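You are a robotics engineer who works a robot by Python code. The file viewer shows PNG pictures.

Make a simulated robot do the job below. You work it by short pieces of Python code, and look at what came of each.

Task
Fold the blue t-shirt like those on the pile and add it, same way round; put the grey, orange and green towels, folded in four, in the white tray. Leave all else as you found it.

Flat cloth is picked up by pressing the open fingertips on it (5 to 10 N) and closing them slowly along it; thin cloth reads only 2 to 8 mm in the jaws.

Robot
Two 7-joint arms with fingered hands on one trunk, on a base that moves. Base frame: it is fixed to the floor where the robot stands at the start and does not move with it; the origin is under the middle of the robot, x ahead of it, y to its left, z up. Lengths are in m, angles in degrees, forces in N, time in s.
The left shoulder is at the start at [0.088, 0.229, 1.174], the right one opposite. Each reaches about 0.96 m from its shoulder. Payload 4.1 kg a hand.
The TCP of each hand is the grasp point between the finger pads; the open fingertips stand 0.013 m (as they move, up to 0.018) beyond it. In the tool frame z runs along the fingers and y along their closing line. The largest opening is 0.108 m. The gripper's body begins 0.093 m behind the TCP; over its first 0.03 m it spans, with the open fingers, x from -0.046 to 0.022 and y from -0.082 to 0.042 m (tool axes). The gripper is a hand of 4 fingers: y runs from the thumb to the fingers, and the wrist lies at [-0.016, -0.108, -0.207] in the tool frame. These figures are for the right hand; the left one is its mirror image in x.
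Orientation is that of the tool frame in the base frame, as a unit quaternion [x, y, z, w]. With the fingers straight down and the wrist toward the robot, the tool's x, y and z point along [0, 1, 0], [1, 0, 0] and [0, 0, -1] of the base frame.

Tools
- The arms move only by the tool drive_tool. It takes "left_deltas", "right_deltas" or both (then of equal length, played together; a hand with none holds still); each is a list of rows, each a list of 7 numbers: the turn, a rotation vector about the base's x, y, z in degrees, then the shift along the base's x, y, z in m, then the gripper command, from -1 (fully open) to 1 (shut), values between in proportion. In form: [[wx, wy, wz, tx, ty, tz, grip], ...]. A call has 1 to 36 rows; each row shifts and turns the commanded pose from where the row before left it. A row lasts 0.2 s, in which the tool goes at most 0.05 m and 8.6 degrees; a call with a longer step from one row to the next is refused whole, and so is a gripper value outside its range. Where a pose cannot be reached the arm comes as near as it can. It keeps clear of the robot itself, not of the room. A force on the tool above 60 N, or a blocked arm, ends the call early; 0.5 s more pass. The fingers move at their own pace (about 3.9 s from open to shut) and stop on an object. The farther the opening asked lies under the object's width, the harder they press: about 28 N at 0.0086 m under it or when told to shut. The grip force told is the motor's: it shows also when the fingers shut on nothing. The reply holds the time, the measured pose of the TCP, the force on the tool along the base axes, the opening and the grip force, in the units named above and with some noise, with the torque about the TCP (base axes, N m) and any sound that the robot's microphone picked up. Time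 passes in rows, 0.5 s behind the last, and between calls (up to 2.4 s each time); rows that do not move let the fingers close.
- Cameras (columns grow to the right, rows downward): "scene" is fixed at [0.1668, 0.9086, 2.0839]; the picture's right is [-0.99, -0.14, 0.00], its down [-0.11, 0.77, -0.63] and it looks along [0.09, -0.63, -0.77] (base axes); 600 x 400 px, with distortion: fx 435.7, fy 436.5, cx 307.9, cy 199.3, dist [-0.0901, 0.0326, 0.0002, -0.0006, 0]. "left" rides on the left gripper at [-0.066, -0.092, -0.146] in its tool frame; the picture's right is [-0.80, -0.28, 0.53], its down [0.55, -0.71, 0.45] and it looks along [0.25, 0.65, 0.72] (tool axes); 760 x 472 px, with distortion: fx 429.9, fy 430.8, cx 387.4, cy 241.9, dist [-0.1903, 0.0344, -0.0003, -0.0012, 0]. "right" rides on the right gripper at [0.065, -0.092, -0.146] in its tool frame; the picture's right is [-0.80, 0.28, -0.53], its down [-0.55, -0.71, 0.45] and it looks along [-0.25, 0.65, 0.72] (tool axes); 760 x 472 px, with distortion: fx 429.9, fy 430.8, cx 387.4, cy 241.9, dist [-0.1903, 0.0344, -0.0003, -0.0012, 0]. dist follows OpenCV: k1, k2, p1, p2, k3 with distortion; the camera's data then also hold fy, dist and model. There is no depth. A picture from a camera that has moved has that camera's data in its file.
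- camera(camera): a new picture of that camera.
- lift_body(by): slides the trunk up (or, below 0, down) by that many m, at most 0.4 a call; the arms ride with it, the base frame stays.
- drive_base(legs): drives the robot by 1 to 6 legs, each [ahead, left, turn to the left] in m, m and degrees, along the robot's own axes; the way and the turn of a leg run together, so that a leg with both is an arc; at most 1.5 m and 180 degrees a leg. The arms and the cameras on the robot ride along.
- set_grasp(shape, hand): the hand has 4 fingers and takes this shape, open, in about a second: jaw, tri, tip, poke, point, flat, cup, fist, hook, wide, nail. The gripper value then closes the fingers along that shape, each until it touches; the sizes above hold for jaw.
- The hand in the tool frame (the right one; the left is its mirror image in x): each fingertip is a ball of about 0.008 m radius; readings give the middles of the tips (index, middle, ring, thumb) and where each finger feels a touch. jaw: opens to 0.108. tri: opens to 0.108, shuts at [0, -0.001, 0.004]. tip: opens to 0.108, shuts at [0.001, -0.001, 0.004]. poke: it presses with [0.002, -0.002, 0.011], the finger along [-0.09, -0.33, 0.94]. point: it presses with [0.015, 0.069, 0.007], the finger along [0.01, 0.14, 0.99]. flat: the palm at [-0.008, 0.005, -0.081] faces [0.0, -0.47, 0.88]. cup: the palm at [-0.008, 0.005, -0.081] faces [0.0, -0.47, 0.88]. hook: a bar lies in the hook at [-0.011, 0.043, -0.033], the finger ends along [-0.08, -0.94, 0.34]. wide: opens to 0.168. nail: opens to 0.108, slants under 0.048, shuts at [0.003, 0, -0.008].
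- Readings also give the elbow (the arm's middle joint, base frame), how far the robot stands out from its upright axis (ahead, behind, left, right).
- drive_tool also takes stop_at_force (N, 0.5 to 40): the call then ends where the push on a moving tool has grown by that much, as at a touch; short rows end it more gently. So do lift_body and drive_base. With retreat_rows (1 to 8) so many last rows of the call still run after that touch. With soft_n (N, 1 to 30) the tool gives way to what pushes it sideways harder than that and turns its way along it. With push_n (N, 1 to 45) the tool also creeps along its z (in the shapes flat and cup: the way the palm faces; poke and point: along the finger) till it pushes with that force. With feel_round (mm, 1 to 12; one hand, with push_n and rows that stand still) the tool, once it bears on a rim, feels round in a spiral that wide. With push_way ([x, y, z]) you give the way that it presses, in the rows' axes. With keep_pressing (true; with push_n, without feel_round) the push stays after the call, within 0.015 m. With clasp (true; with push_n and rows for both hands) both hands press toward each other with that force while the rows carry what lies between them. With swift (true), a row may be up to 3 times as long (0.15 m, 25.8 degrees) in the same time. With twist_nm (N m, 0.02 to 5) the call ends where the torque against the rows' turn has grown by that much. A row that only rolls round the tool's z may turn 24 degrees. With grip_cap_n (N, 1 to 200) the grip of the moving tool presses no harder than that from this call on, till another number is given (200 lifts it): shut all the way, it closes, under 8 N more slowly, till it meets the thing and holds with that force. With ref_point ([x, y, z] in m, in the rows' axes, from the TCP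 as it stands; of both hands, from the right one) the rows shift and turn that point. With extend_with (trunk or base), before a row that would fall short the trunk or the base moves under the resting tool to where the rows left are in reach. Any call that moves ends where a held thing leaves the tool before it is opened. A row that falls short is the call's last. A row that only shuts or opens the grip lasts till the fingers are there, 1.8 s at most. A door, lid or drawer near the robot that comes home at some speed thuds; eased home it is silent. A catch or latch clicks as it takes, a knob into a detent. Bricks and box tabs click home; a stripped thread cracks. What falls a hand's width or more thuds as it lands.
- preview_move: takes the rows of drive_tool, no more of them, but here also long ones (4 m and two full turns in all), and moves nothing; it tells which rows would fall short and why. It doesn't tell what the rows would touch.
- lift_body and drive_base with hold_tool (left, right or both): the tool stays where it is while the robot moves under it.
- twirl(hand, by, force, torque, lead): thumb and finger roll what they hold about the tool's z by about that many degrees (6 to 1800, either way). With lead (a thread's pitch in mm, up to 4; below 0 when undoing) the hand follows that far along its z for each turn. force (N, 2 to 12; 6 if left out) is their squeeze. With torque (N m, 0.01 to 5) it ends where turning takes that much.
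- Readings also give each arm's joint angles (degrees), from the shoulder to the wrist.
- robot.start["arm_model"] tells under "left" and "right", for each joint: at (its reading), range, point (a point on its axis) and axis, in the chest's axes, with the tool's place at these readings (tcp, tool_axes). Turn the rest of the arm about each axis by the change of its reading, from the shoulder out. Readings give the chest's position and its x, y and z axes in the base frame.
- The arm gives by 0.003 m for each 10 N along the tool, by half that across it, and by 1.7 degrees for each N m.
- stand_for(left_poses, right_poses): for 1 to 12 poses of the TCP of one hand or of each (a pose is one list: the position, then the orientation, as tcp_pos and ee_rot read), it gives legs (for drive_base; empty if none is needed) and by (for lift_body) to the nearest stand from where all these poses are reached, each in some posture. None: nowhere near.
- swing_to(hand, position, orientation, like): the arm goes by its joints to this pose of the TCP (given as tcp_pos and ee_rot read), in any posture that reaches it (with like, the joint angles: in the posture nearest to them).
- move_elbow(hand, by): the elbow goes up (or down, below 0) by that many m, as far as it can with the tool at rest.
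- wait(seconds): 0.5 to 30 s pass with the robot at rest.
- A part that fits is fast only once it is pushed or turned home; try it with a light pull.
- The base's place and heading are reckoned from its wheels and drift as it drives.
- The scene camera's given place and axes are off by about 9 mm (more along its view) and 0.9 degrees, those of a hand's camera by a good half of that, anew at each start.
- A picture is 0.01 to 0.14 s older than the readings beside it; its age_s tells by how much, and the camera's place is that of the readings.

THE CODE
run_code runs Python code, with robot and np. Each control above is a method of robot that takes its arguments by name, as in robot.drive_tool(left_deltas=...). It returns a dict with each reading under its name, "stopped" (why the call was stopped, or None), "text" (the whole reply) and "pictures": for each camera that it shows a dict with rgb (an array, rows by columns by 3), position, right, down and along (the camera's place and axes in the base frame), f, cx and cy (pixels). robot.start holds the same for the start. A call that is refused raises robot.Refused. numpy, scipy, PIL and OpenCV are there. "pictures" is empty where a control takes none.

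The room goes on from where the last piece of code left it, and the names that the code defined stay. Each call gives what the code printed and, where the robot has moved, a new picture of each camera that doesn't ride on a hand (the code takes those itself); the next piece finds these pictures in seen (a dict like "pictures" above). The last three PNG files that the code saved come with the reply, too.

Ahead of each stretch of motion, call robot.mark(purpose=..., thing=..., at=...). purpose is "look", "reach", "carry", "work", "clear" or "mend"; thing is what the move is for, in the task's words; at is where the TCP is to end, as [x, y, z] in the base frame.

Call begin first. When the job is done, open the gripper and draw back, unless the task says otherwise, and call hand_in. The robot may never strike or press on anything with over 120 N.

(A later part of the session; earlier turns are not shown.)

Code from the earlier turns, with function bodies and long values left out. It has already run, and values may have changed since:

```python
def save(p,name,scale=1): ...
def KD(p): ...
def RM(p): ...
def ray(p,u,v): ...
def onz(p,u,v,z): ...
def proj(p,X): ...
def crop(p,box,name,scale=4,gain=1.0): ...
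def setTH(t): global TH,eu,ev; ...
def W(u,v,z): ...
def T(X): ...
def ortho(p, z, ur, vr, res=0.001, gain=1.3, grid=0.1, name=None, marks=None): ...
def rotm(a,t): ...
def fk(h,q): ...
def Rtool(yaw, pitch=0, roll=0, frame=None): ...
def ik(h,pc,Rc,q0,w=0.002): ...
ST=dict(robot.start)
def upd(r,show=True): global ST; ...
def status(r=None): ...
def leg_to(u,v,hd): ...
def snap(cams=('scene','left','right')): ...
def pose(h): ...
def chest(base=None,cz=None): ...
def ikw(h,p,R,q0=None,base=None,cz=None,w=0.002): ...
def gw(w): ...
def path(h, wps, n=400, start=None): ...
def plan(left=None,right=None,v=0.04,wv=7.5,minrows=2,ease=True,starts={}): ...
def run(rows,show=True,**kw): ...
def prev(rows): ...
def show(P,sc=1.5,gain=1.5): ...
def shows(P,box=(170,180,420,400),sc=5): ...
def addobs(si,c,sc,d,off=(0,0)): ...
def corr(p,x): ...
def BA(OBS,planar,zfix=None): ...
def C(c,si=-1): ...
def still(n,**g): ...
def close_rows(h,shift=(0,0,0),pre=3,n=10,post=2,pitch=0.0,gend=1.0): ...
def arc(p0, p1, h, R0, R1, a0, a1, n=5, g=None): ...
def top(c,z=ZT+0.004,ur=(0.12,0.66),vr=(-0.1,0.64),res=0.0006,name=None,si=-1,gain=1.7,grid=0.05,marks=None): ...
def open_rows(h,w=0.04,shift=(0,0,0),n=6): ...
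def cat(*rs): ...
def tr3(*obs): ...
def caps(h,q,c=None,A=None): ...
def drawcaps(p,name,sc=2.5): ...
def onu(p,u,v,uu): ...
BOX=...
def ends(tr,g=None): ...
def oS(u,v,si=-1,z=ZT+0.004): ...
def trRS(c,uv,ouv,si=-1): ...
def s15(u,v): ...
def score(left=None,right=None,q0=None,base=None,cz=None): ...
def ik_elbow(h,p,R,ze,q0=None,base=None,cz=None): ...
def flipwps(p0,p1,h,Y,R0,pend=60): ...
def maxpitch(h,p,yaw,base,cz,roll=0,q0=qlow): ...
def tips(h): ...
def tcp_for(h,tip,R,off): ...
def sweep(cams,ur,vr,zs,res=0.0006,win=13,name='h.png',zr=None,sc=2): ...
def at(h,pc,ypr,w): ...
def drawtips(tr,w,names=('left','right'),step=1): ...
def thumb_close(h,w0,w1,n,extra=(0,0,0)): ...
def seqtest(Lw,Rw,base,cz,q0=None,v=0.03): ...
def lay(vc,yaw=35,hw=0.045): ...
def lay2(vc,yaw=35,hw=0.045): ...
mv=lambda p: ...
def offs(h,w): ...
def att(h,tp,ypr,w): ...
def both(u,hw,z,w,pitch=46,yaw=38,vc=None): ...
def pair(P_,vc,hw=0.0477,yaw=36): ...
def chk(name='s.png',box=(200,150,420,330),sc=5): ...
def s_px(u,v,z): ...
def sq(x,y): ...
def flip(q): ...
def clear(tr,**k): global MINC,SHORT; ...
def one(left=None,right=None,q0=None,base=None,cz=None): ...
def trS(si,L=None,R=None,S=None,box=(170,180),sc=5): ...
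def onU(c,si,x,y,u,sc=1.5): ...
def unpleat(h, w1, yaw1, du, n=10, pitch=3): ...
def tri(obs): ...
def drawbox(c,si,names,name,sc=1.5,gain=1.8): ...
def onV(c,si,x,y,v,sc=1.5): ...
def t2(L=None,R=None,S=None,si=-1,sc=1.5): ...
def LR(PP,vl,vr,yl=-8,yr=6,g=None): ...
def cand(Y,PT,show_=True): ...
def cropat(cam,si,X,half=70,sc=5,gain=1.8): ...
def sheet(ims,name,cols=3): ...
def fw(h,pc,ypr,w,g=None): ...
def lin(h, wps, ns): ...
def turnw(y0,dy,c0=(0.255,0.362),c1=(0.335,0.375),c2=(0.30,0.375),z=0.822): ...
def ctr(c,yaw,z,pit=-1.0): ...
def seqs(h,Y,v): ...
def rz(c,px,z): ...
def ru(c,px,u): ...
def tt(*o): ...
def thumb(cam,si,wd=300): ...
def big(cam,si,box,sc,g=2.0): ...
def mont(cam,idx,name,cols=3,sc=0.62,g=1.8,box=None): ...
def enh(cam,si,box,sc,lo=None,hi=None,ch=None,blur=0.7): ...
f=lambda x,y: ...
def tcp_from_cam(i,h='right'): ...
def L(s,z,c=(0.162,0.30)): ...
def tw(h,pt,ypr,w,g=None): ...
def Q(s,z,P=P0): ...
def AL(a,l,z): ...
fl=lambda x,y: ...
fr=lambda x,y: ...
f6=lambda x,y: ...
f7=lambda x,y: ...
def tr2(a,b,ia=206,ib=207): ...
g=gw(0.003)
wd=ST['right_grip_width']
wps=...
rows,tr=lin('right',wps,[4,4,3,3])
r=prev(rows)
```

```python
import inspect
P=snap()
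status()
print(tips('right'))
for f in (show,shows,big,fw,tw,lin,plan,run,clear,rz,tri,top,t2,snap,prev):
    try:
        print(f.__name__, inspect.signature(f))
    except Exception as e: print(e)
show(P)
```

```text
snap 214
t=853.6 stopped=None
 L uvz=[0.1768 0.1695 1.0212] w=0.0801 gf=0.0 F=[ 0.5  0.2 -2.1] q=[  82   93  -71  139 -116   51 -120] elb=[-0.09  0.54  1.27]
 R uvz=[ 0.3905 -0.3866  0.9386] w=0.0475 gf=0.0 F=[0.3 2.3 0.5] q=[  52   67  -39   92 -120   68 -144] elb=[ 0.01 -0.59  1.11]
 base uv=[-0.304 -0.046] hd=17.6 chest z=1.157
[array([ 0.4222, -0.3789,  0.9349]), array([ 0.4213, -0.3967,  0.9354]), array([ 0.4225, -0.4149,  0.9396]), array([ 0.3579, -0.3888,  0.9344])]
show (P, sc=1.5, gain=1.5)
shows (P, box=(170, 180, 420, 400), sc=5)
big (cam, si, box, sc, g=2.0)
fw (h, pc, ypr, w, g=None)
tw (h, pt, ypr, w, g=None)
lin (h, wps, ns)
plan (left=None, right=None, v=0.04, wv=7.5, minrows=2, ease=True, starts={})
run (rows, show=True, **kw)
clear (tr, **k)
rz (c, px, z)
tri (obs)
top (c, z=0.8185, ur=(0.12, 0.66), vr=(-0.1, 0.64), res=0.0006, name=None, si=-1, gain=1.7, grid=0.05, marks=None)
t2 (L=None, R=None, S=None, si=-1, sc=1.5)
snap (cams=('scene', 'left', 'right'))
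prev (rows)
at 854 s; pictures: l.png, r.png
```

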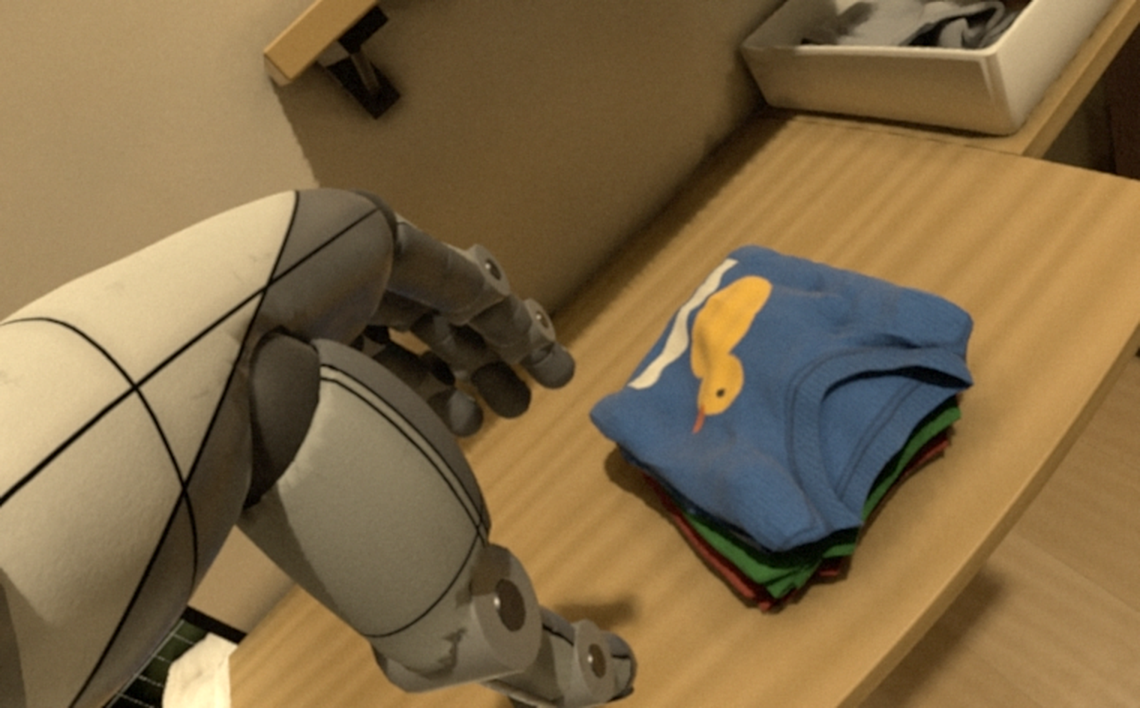

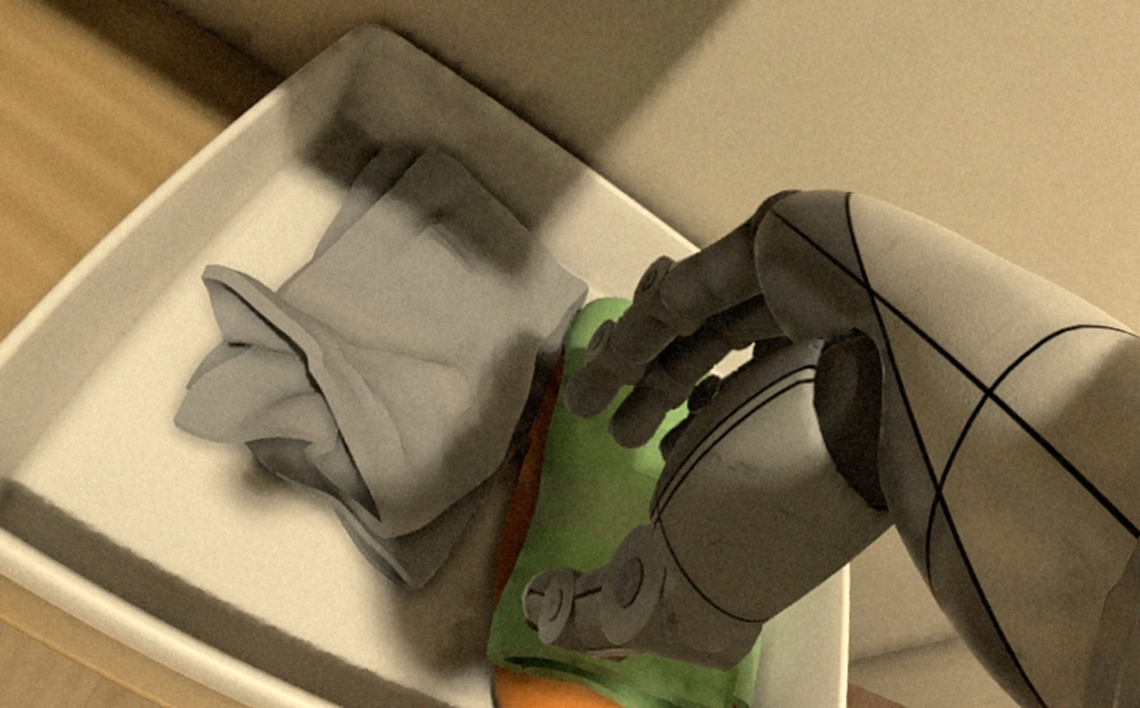

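```python
big('right',214,(80,80,420,420),3.4,1.6).save('a.png')
shows(P)
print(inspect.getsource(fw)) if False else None
print(BOX)
import dis
print(Rtool(0,0,0)); print(Rtool(0,20,0))
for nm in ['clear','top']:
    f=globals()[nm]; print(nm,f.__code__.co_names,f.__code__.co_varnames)
```

```text
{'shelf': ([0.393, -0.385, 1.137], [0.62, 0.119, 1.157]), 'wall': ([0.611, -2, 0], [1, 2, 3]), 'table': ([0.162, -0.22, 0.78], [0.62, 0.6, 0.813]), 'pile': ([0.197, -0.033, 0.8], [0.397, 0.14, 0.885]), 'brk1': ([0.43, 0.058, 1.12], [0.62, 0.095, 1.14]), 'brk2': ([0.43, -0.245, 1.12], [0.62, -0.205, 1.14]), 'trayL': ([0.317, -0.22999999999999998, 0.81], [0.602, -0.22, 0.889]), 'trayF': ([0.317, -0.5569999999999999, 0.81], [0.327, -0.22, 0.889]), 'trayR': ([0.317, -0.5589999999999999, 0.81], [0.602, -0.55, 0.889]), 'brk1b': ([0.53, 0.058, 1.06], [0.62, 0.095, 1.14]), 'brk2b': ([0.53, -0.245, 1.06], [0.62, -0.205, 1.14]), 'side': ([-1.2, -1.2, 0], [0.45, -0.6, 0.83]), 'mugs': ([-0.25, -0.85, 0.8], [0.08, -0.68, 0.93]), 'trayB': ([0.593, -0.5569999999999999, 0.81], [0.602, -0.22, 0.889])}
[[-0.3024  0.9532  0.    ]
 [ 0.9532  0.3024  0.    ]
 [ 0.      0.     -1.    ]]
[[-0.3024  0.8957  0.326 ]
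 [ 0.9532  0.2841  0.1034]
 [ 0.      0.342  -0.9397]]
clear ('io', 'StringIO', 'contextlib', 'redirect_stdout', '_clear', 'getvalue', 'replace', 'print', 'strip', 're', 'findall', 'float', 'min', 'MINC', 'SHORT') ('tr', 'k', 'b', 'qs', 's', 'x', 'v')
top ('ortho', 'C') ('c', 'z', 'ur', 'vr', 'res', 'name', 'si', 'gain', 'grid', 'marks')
at 854 s; pictures: a.png, s.png
```

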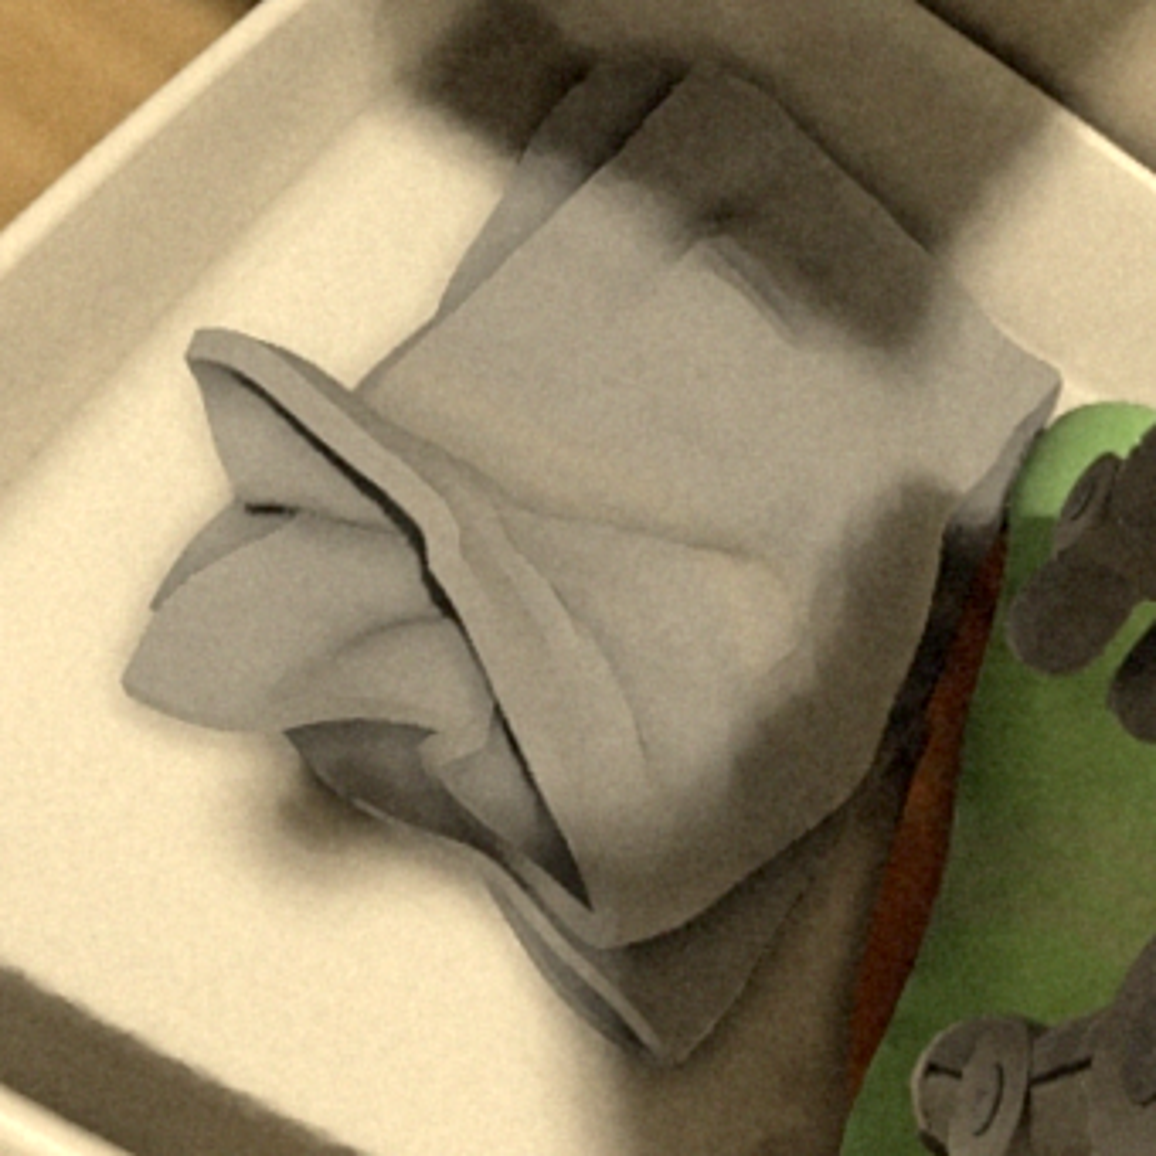

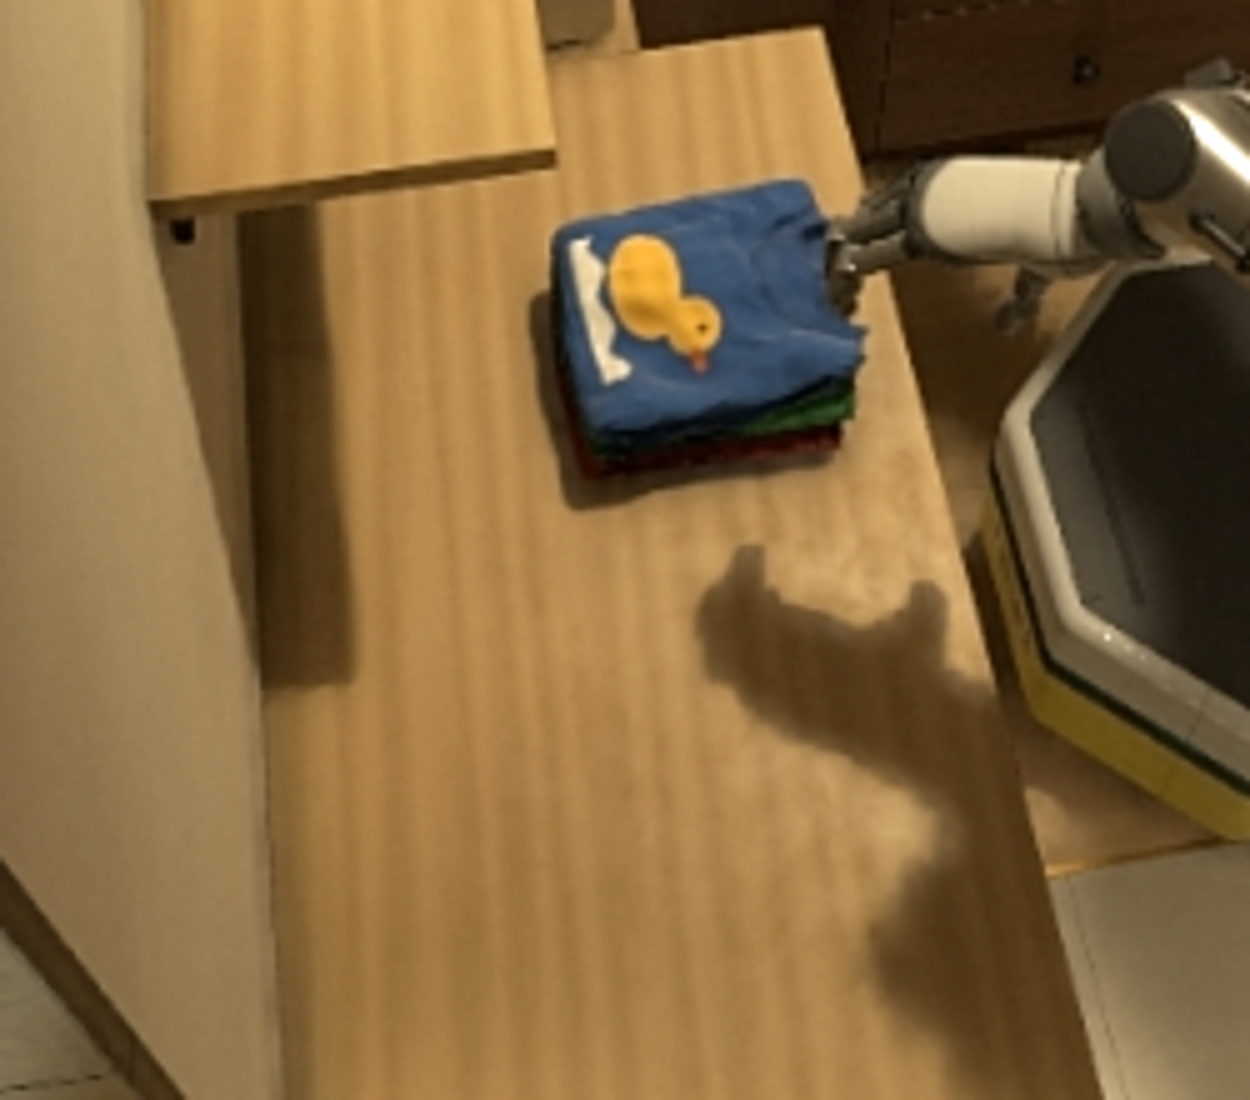

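```python
big('left',214,(490,0,760,100),5,1.8).save('a.png')
big('left',213,(490,0,760,100),5,1.8).save('b.png')
for px in [(139,178),(205,228),(250,340),(185,195),(117,280),(150,227)]:
    print(px,[np.round(rz(C('right',214),px,z),3) for z in (0.83,0.85,0.87,0.89)])
```

```text
(139, 178) [array([ 0.456, -0.234,  0.83 ]), array([ 0.443, -0.241,  0.85 ]), array([ 0.431, -0.247,  0.87 ]), array([ 0.418, -0.254,  0.89 ])]
(205, 228) [array([ 0.451, -0.289,  0.83 ]), array([ 0.438, -0.291,  0.85 ]), array([ 0.426, -0.293,  0.87 ]), array([ 0.414, -0.295,  0.89 ])]
(250, 340) [array([ 0.399, -0.349,  0.83 ]), array([ 0.391, -0.346,  0.85 ]), array([ 0.382, -0.344,  0.87 ]), array([ 0.374, -0.341,  0.89 ])]
(185, 195) [array([ 0.464, -0.265,  0.83 ]), array([ 0.451, -0.269,  0.85 ]), array([ 0.438, -0.273,  0.87 ]), array([ 0.424, -0.277,  0.89 ])]
(117, 280) [array([ 0.39 , -0.264,  0.83 ]), array([ 0.382, -0.269,  0.85 ]), array([ 0.375, -0.273,  0.87 ]), array([ 0.367, -0.277,  0.89 ])]
(150, 227) [array([ 0.43 , -0.261,  0.83 ]), array([ 0.42 , -0.265,  0.85 ]), array([ 0.409, -0.27 ,  0.87 ]), array([ 0.398, -0.274,  0.89 ])]
at 854 s; pictures: a.png, b.png
```

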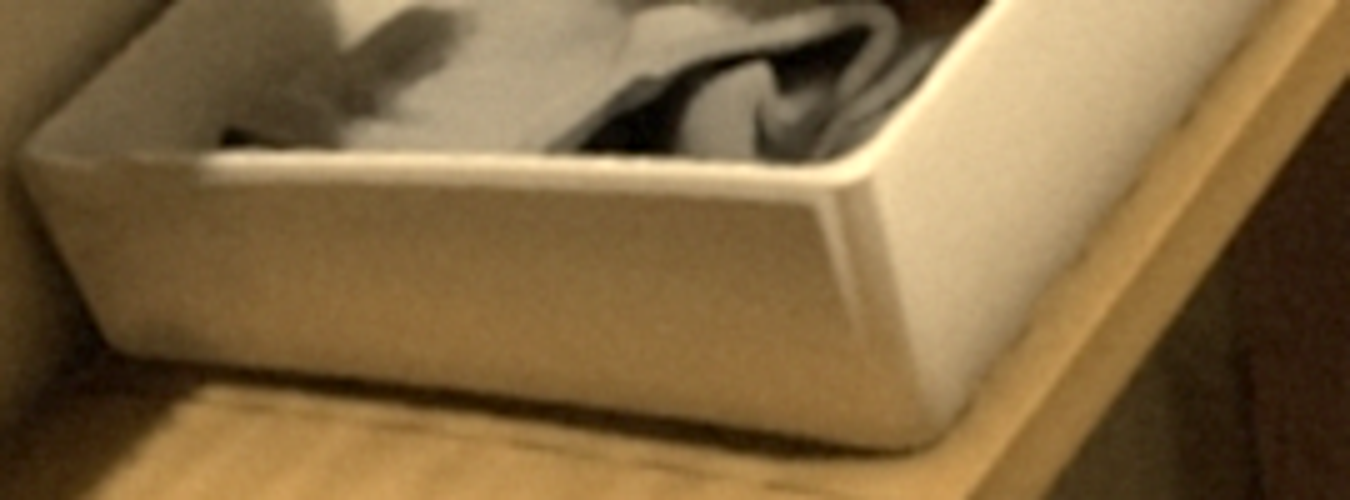

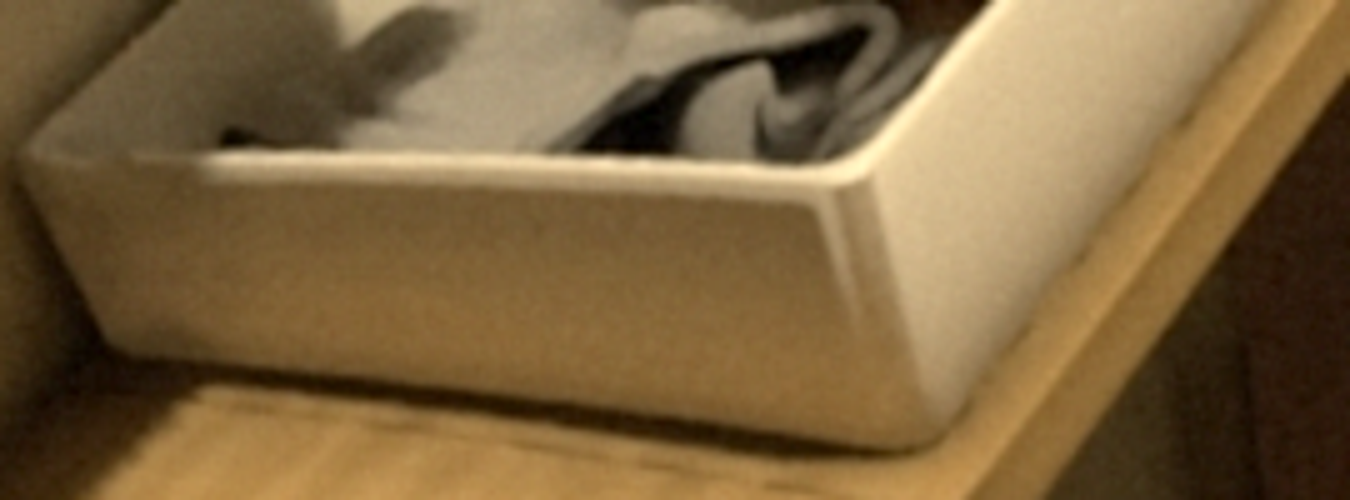

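```python
print(tri([('left',214,490+650/5,80/5),('right',214,139,178)]))
print(tri([('left',214,490+685/5,65/5),('right',214,212,228)]))
print(tri([('left',214,490+875/5,12/5),('right',214,255,352)]))
print(tri([('left',214,490+765/5,65/5),('right',214,205,295)]))
```

```text
(array([ 0.406, -0.259,  0.89 ]), [0.0109, 0.0109])
(array([ 0.423, -0.299,  0.867]), [0.0066, 0.0066])
(array([ 0.388, -0.351,  0.851]), [0.0026, 0.0026])
(array([ 0.399, -0.312,  0.857]), [0.0017, 0.0017])
at 854 s; pictures: none, as the robot has not moved
```

```python
g=gw(0.015)
wps=[([0.445,-0.325,0.935],Rtool(-2,12,0),g),
     ([0.478,-0.283,0.905],Rtool(0,18,0),g),
     ([0.478,-0.279,0.856],Rtool(0,18,0),g),
     ([0.445,-0.278,0.853],Rtool(0,11,0),g),
     ([0.412,-0.277,0.849],Rtool(0,4,0),g),
     ([0.408,-0.277,0.8445],Rtool(0,3,0),g),
     ([0.408,-0.277,0.8445],Rtool(0,3,0),g)]
rows,tr=lin('right',wps,[4,3,4,3,3,2,2])
clear(tr); print(MINC)
r=prev(rows)
```

```text
n 22 short {} {('right', 'shelf'): ((0.014), 'wrist', 6), ('right', 'trayL'): ((0.027), 'fing', 21), ('right', 'trayF'): ((0.049), 'palm', 19)} {'right': array([  52.,   52.,  -45.,   90., -136.,   67., -135.])}
0.014
21 rows; every row is in reach
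right fingertips at the last pose, as now bent (base frame): [[0.5, -0.121, 0.842], [0.506, -0.138, 0.842], [0.512, -0.156, 0.846], [0.442, -0.152, 0.84]]
at 854 s; pictures: scene
```

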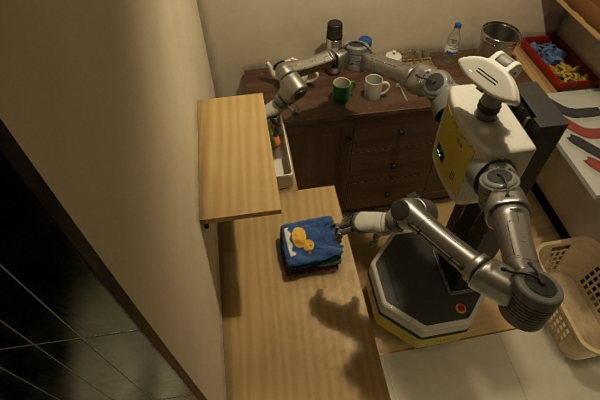

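```python
wps=[([0.442,-0.325,0.932],Rtool(-2,15,0),g),
     ([0.476,-0.283,0.903],Rtool(0,22,0),g),
     ([0.477,-0.279,0.856],Rtool(0,20,0),g),
     ([0.445,-0.278,0.853],Rtool(0,12,0),g),
     ([0.412,-0.277,0.849],Rtool(0,4,0),g),
     ([0.408,-0.277,0.8445],Rtool(0,3,0),g),
     ([0.408,-0.277,0.8445],Rtool(0,3,0),g)]
rows,tr=lin('right',wps,[4,3,4,3,3,2,2])
clear(tr); print(MINC)
r=prev(rows)
if MINC>0.02 and 'every row' in r['text']:
    robot.mark(purpose='mend',thing='grey towel',at=list(W(0.408,-0.277,0.8445)))
    run(rows)
    print(tips('right'))
    P=snap(); show(P)
```

```text
n 22 short {} {('right', 'shelf'): ((0.03), 'wrist', 6), ('right', 'trayL'): ((0.027), 'fing', 21), ('right', 'trayF'): ((0.049), 'palm', 19)} {'right': array([  52.,   52.,  -45.,   90., -136.,   67., -135.])}
0.027
21 rows; every row is in reach
right fingertips at the last pose, as now bent (base frame): [[0.5, -0.121, 0.842], [0.506, -0.138, 0.842], [0.512, -0.156, 0.846], [0.442, -0.153, 0.84]]
t=858.2 stopped=None
 L uvz=[0.1767 0.1696 1.0211] w=0.0801 gf=0.1 F=[-0.8 -0.3 -1.9] q=[  82   93  -71  139 -116   51 -120] elb=[-0.09  0.54  1.27]
 R uvz=[ 0.408  -0.2755  0.847 ] w=0.0128 gf=0.0 F=[3.  1.5 5.8] q=[  52   53  -46   91 -136   67 -134] elb=[ 0.05 -0.53  1.05]
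 base uv=[-0.304 -0.046] hd=17.6 chest z=1.156
[array([ 0.423 , -0.2668,  0.8426]), array([ 0.4226, -0.2852,  0.844 ]), array([ 0.4247, -0.3039,  0.8475]), array([ 0.3931, -0.2758,  0.8417])]
snap 215
at 858 s; pictures: scene, l.png, r.png
```

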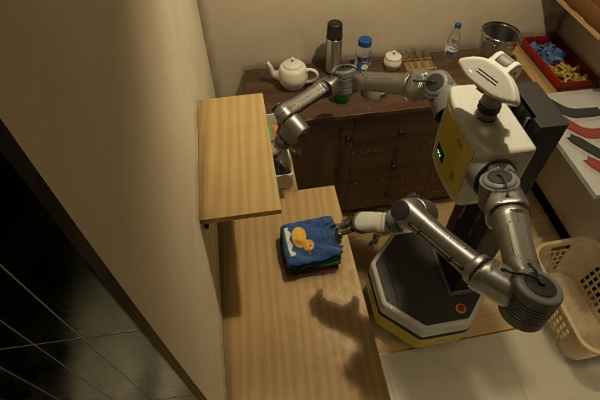

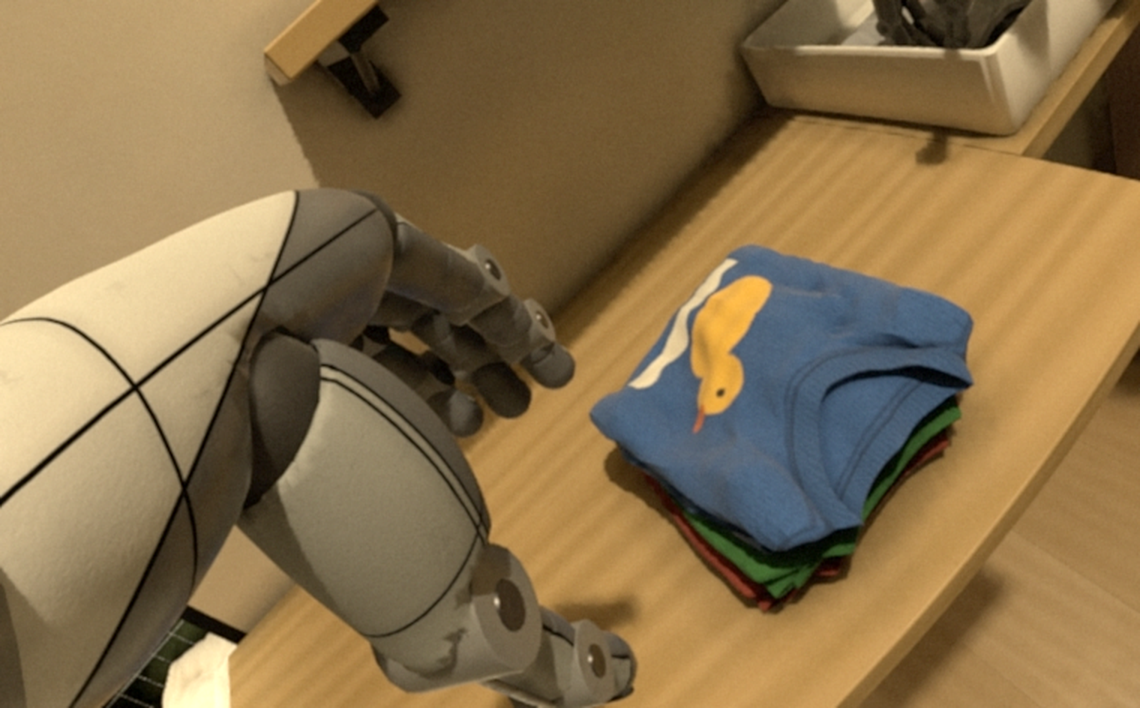

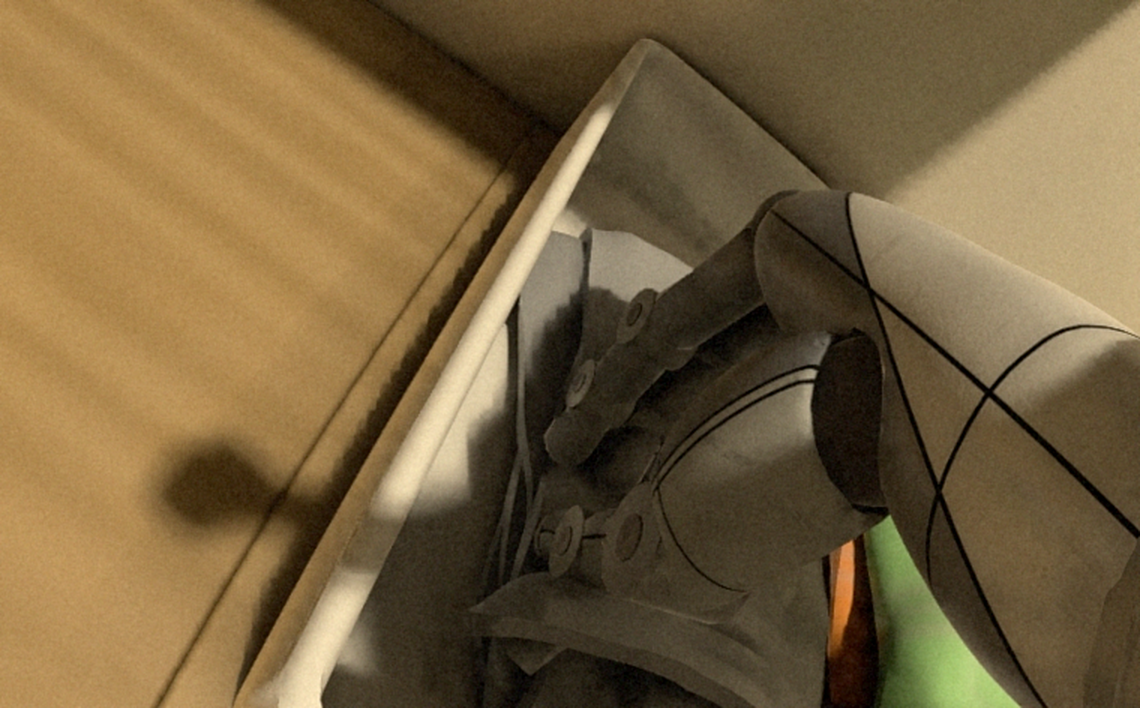

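```python
big('right',215,(260,230,600,472),3.6,3.0).save('a.png')
for px in [(314,406),(316,425),(352,449),(345,385),(420,400),(490,450),(380,440)]:
    print(px,[np.round(rz(C('right',215),px,z),3) for z in (0.83,0.845,0.86)])
```

```text
(314, 406) [array([ 0.366, -0.261,  0.83 ]), array([ 0.36 , -0.256,  0.845]), array([ 0.355, -0.251,  0.86 ])]
(316, 425) [array([ 0.36 , -0.265,  0.83 ]), array([ 0.355, -0.259,  0.845]), array([ 0.349, -0.254,  0.86 ])]
(352, 449) [array([ 0.358, -0.282,  0.83 ]), array([ 0.353, -0.275,  0.845]), array([ 0.348, -0.268,  0.86 ])]
(345, 385) [array([ 0.38, -0.27,  0.83]), array([ 0.373, -0.264,  0.845]), array([ 0.366, -0.259,  0.86 ])]
(420, 400) [array([ 0.391, -0.307,  0.83 ]), array([ 0.383, -0.298,  0.845]), array([ 0.375, -0.288,  0.86 ])]
(490, 450) [array([ 0.385, -0.353,  0.83 ]), array([ 0.378, -0.339,  0.845]), array([ 0.37 , -0.326,  0.86 ])]
(380, 440) [array([ 0.366, -0.293,  0.83 ]), array([ 0.36 , -0.285,  0.845]), array([ 0.355, -0.277,  0.86 ])]
at 858 s; pictures: a.png
```

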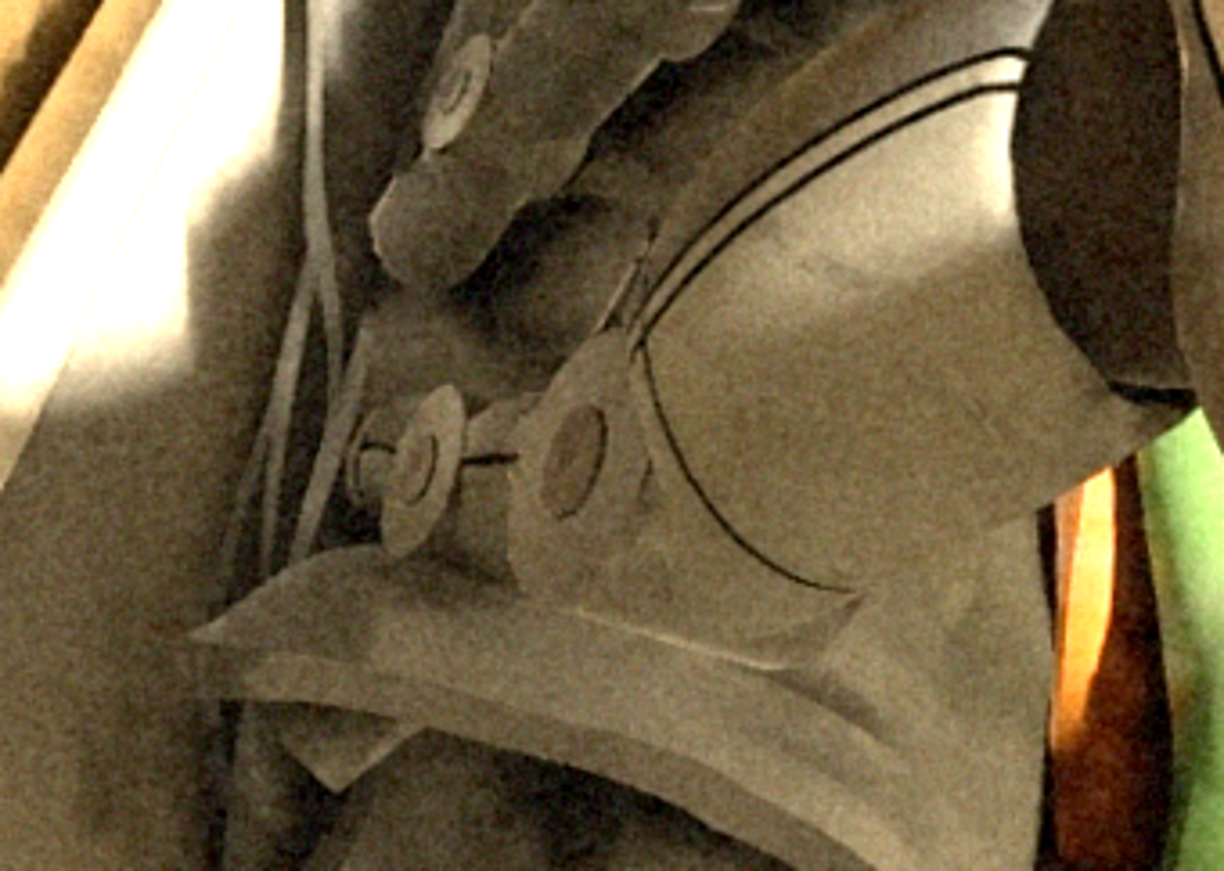

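```python
wps=[([0.409,-0.277,0.875],Rtool(0,3,0),gw(0.015)),
     ([0.405,-0.31,0.925],Rtool(0,3,0),gw(0.03)),
     ([0.385,-0.44,0.975],Rtool(-3,3,0),gw(0.05)),
     ([0.375,-0.52,0.99],Rtool(-5,3,0),gw(0.05))]
rows,tr=lin('right',wps,[3,2,4,4])
clear(tr); print(MINC)
r=prev(rows)
if MINC>0.02 and 'every row' in r['text']:
    robot.mark(purpose='clear',thing='grey towel',at=list(W(0.375,-0.52,0.99)))
    run(rows)
    P=snap(); show(P)
```

```text
n 14 short {} {('right', 'shelf'): ((0.024), 'wrist', 4), ('right', 'trayL'): ((0.025), 'fing', 0), ('right', 'trayF'): ((0.051), 'palm', 0)} {'right': array([  46.,   79.,  -33.,   84., -107.,   62., -159.])}
0.024
13 rows; every row is in reach
right fingertips at the last pose, as now bent (base frame): [[0.528, -0.371, 0.983], [0.532, -0.389, 0.985], [0.537, -0.406, 0.989], [0.501, -0.386, 0.983]]
t=862.0 stopped=None
 L uvz=[0.1768 0.1686 1.0214] w=0.0801 gf=0.1 F=[-1.3 -0.1 -2.1] q=[  82   93  -71  139 -117   51 -120] elb=[-0.09  0.53  1.27]
 R uvz=[ 0.3752 -0.5205  0.9874] w=0.0484 gf=0.1 F=[0.9 2.  0.1] q=[  46   79  -33   85 -107   62 -159] elb=[-0.06 -0.64  1.15]
 base uv=[-0.304 -0.046] hd=17.6 chest z=1.157
snap 216
at 862 s; pictures: scene, l.png, r.png
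```

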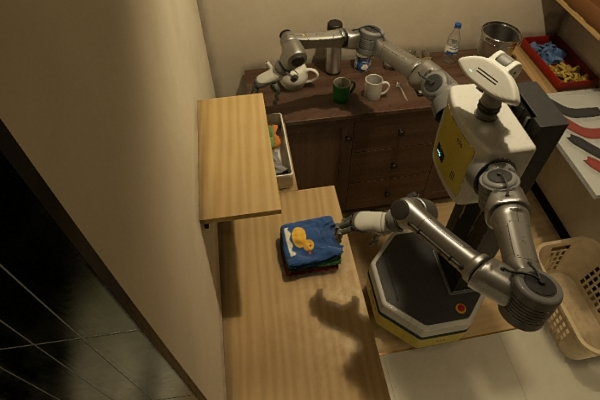

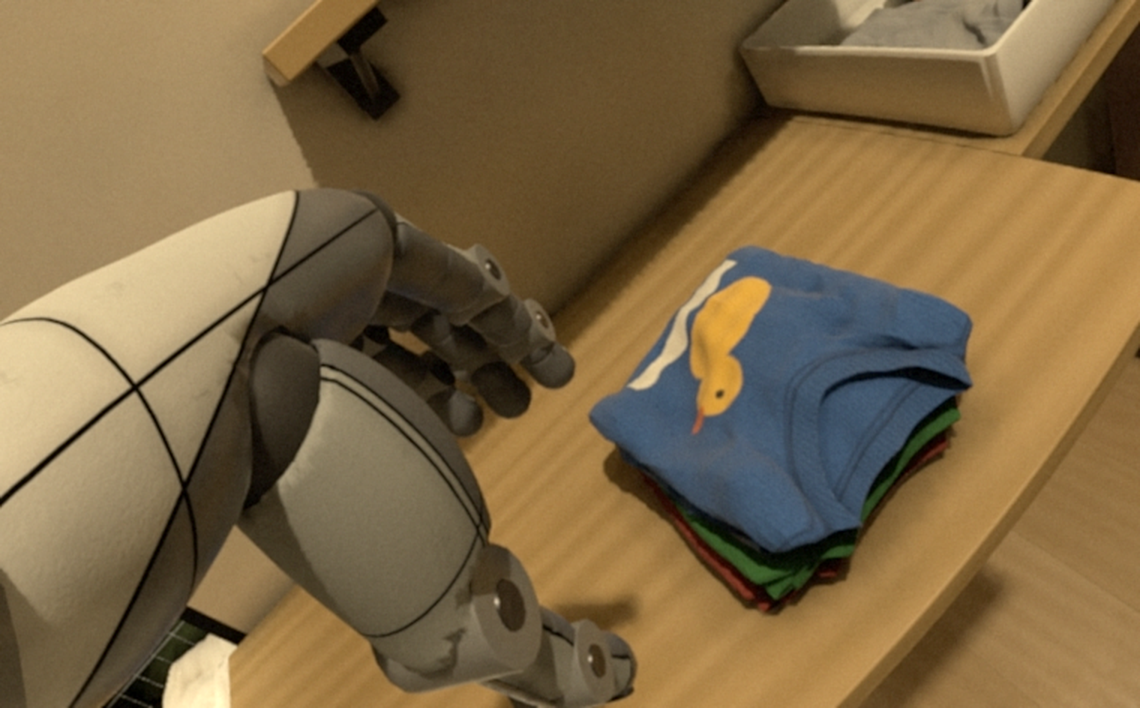

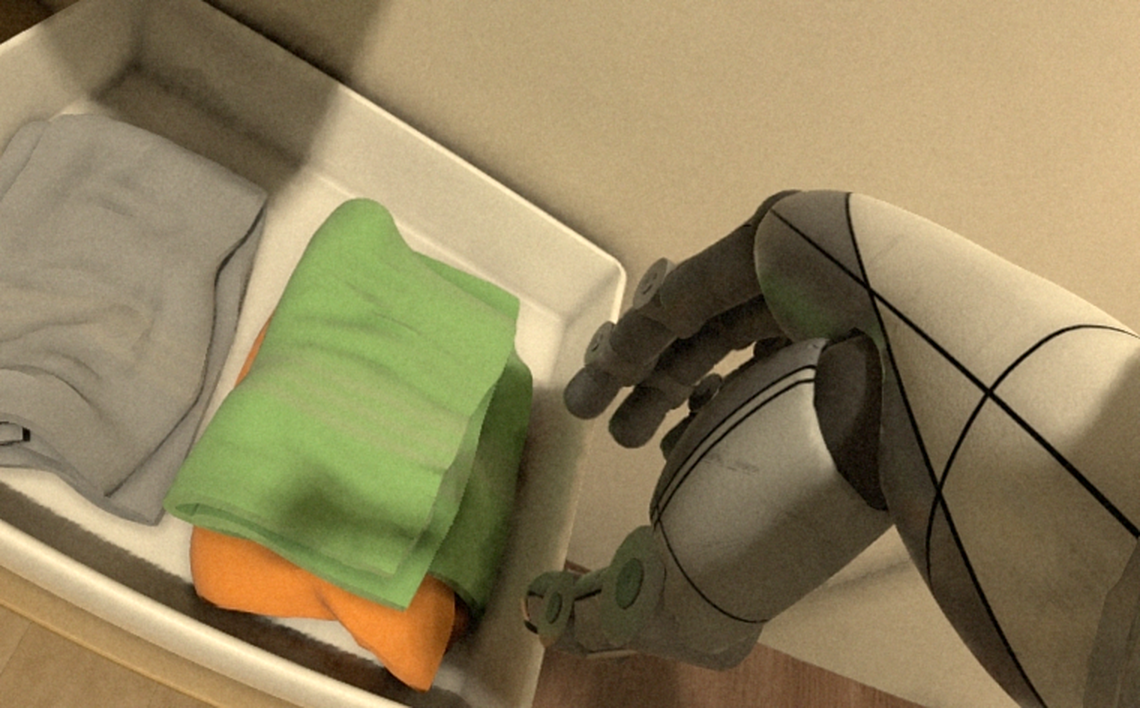

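```python
big('right',216,(0,50,400,472),2.8,1.4).save('a.png')
top('right',z=0.855,ur=(0.29,0.63),vr=(-0.60,-0.20),res=0.0004,name='b.png',si=216,gain=1.4)
mont('right',[131,132,133,134,135,136],'c.png',3,0.9,1.6,(0,0,760,472))
```

```text
at 862 s; pictures: a.png, b.png
```

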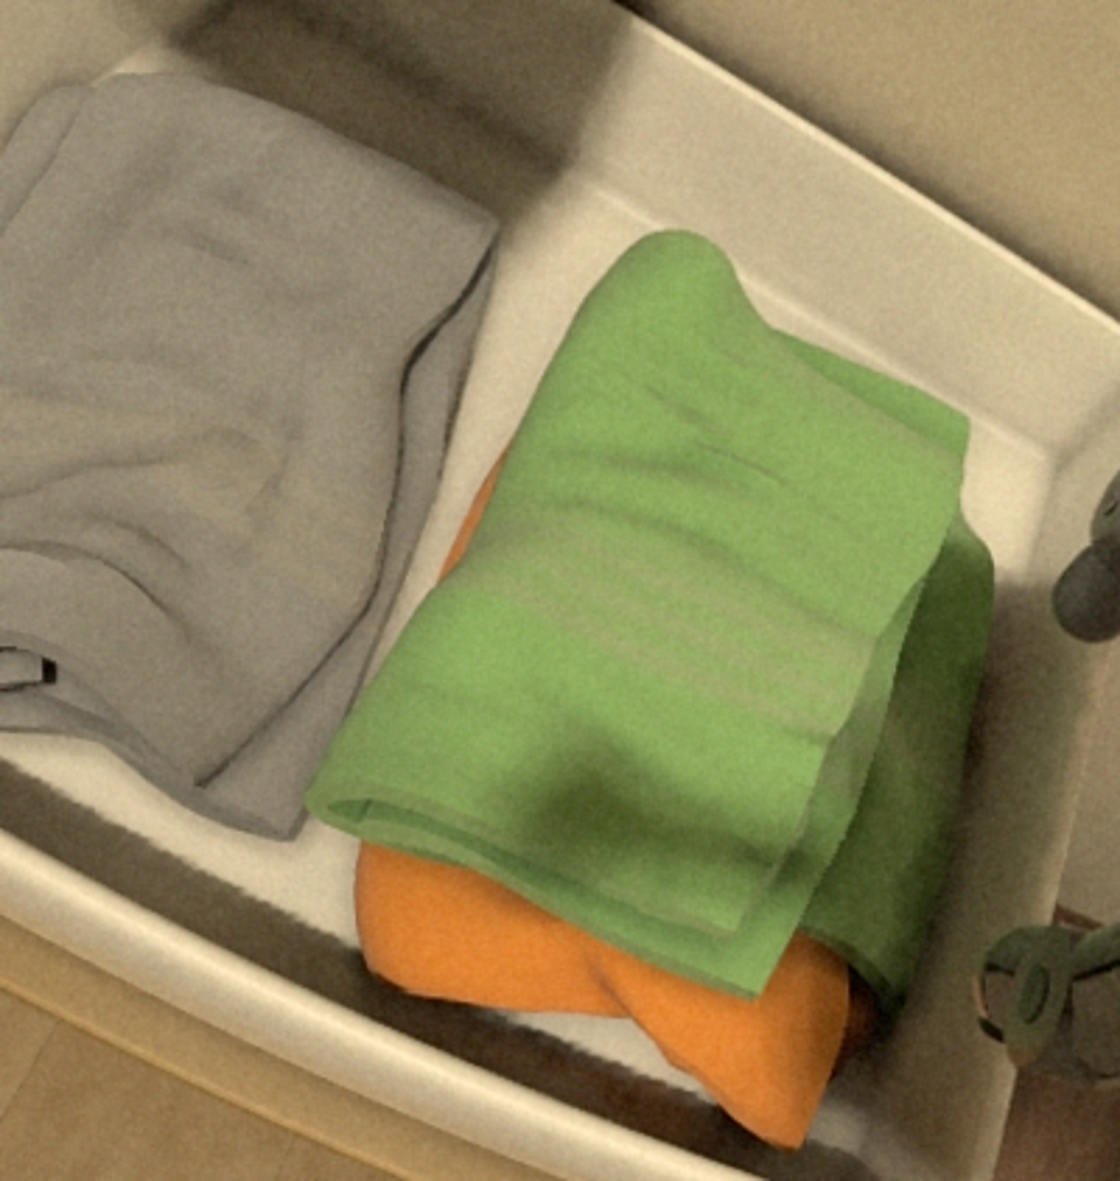

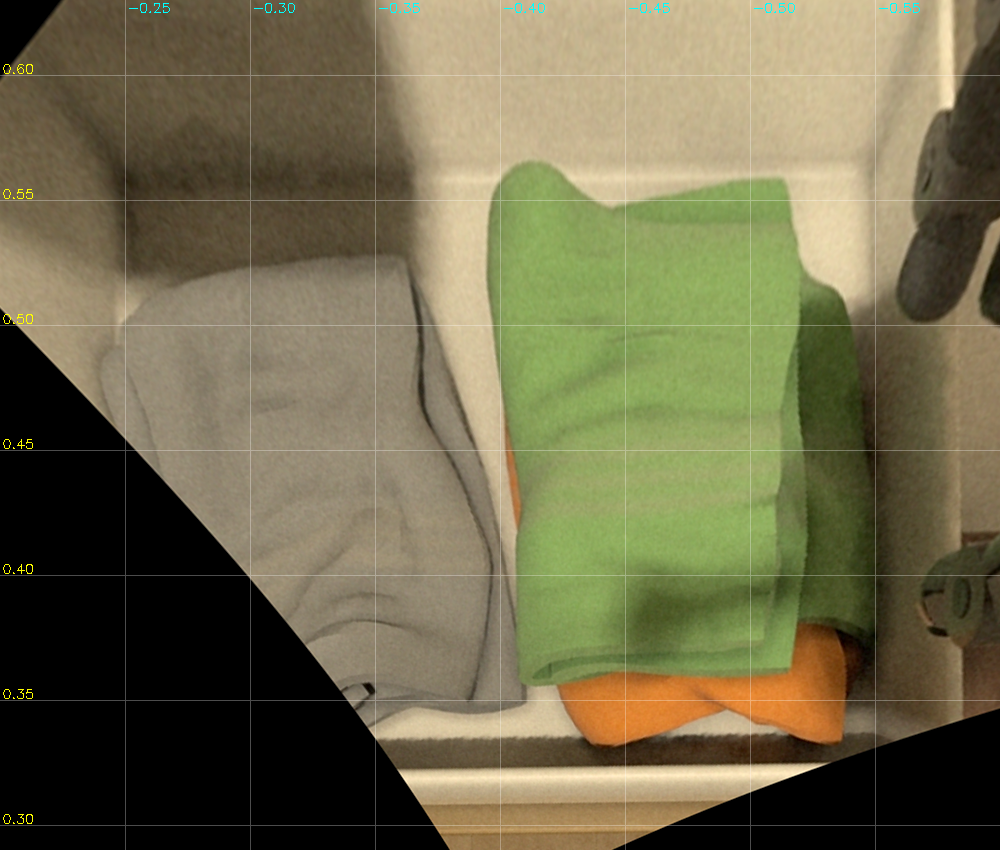

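```python
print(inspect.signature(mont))
from PIL import Image
ims=[big('right',i,(0,0,760,472),0.9,1.5) for i in (131,132,133,134,135,136)]
w,h=ims[0].size
M=Image.new('RGB',(w*2,h*3))
for k,im in enumerate(ims): M.paste(im,((k%2)*w,(k//2)*h))
M.save('c.png')
ims=[big('left',i,(0,0,760,472),0.9,1.5) for i in (131,132,133,134,135,136)]
M=Image.new('RGB',(w*2,h*3))
for k,im in enumerate(ims): M.paste(im,((k%2)*w,(k//2)*h))
M.save('d.png')
```

```text
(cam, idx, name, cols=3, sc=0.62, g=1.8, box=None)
at 862 s; pictures: c.png, d.png
```

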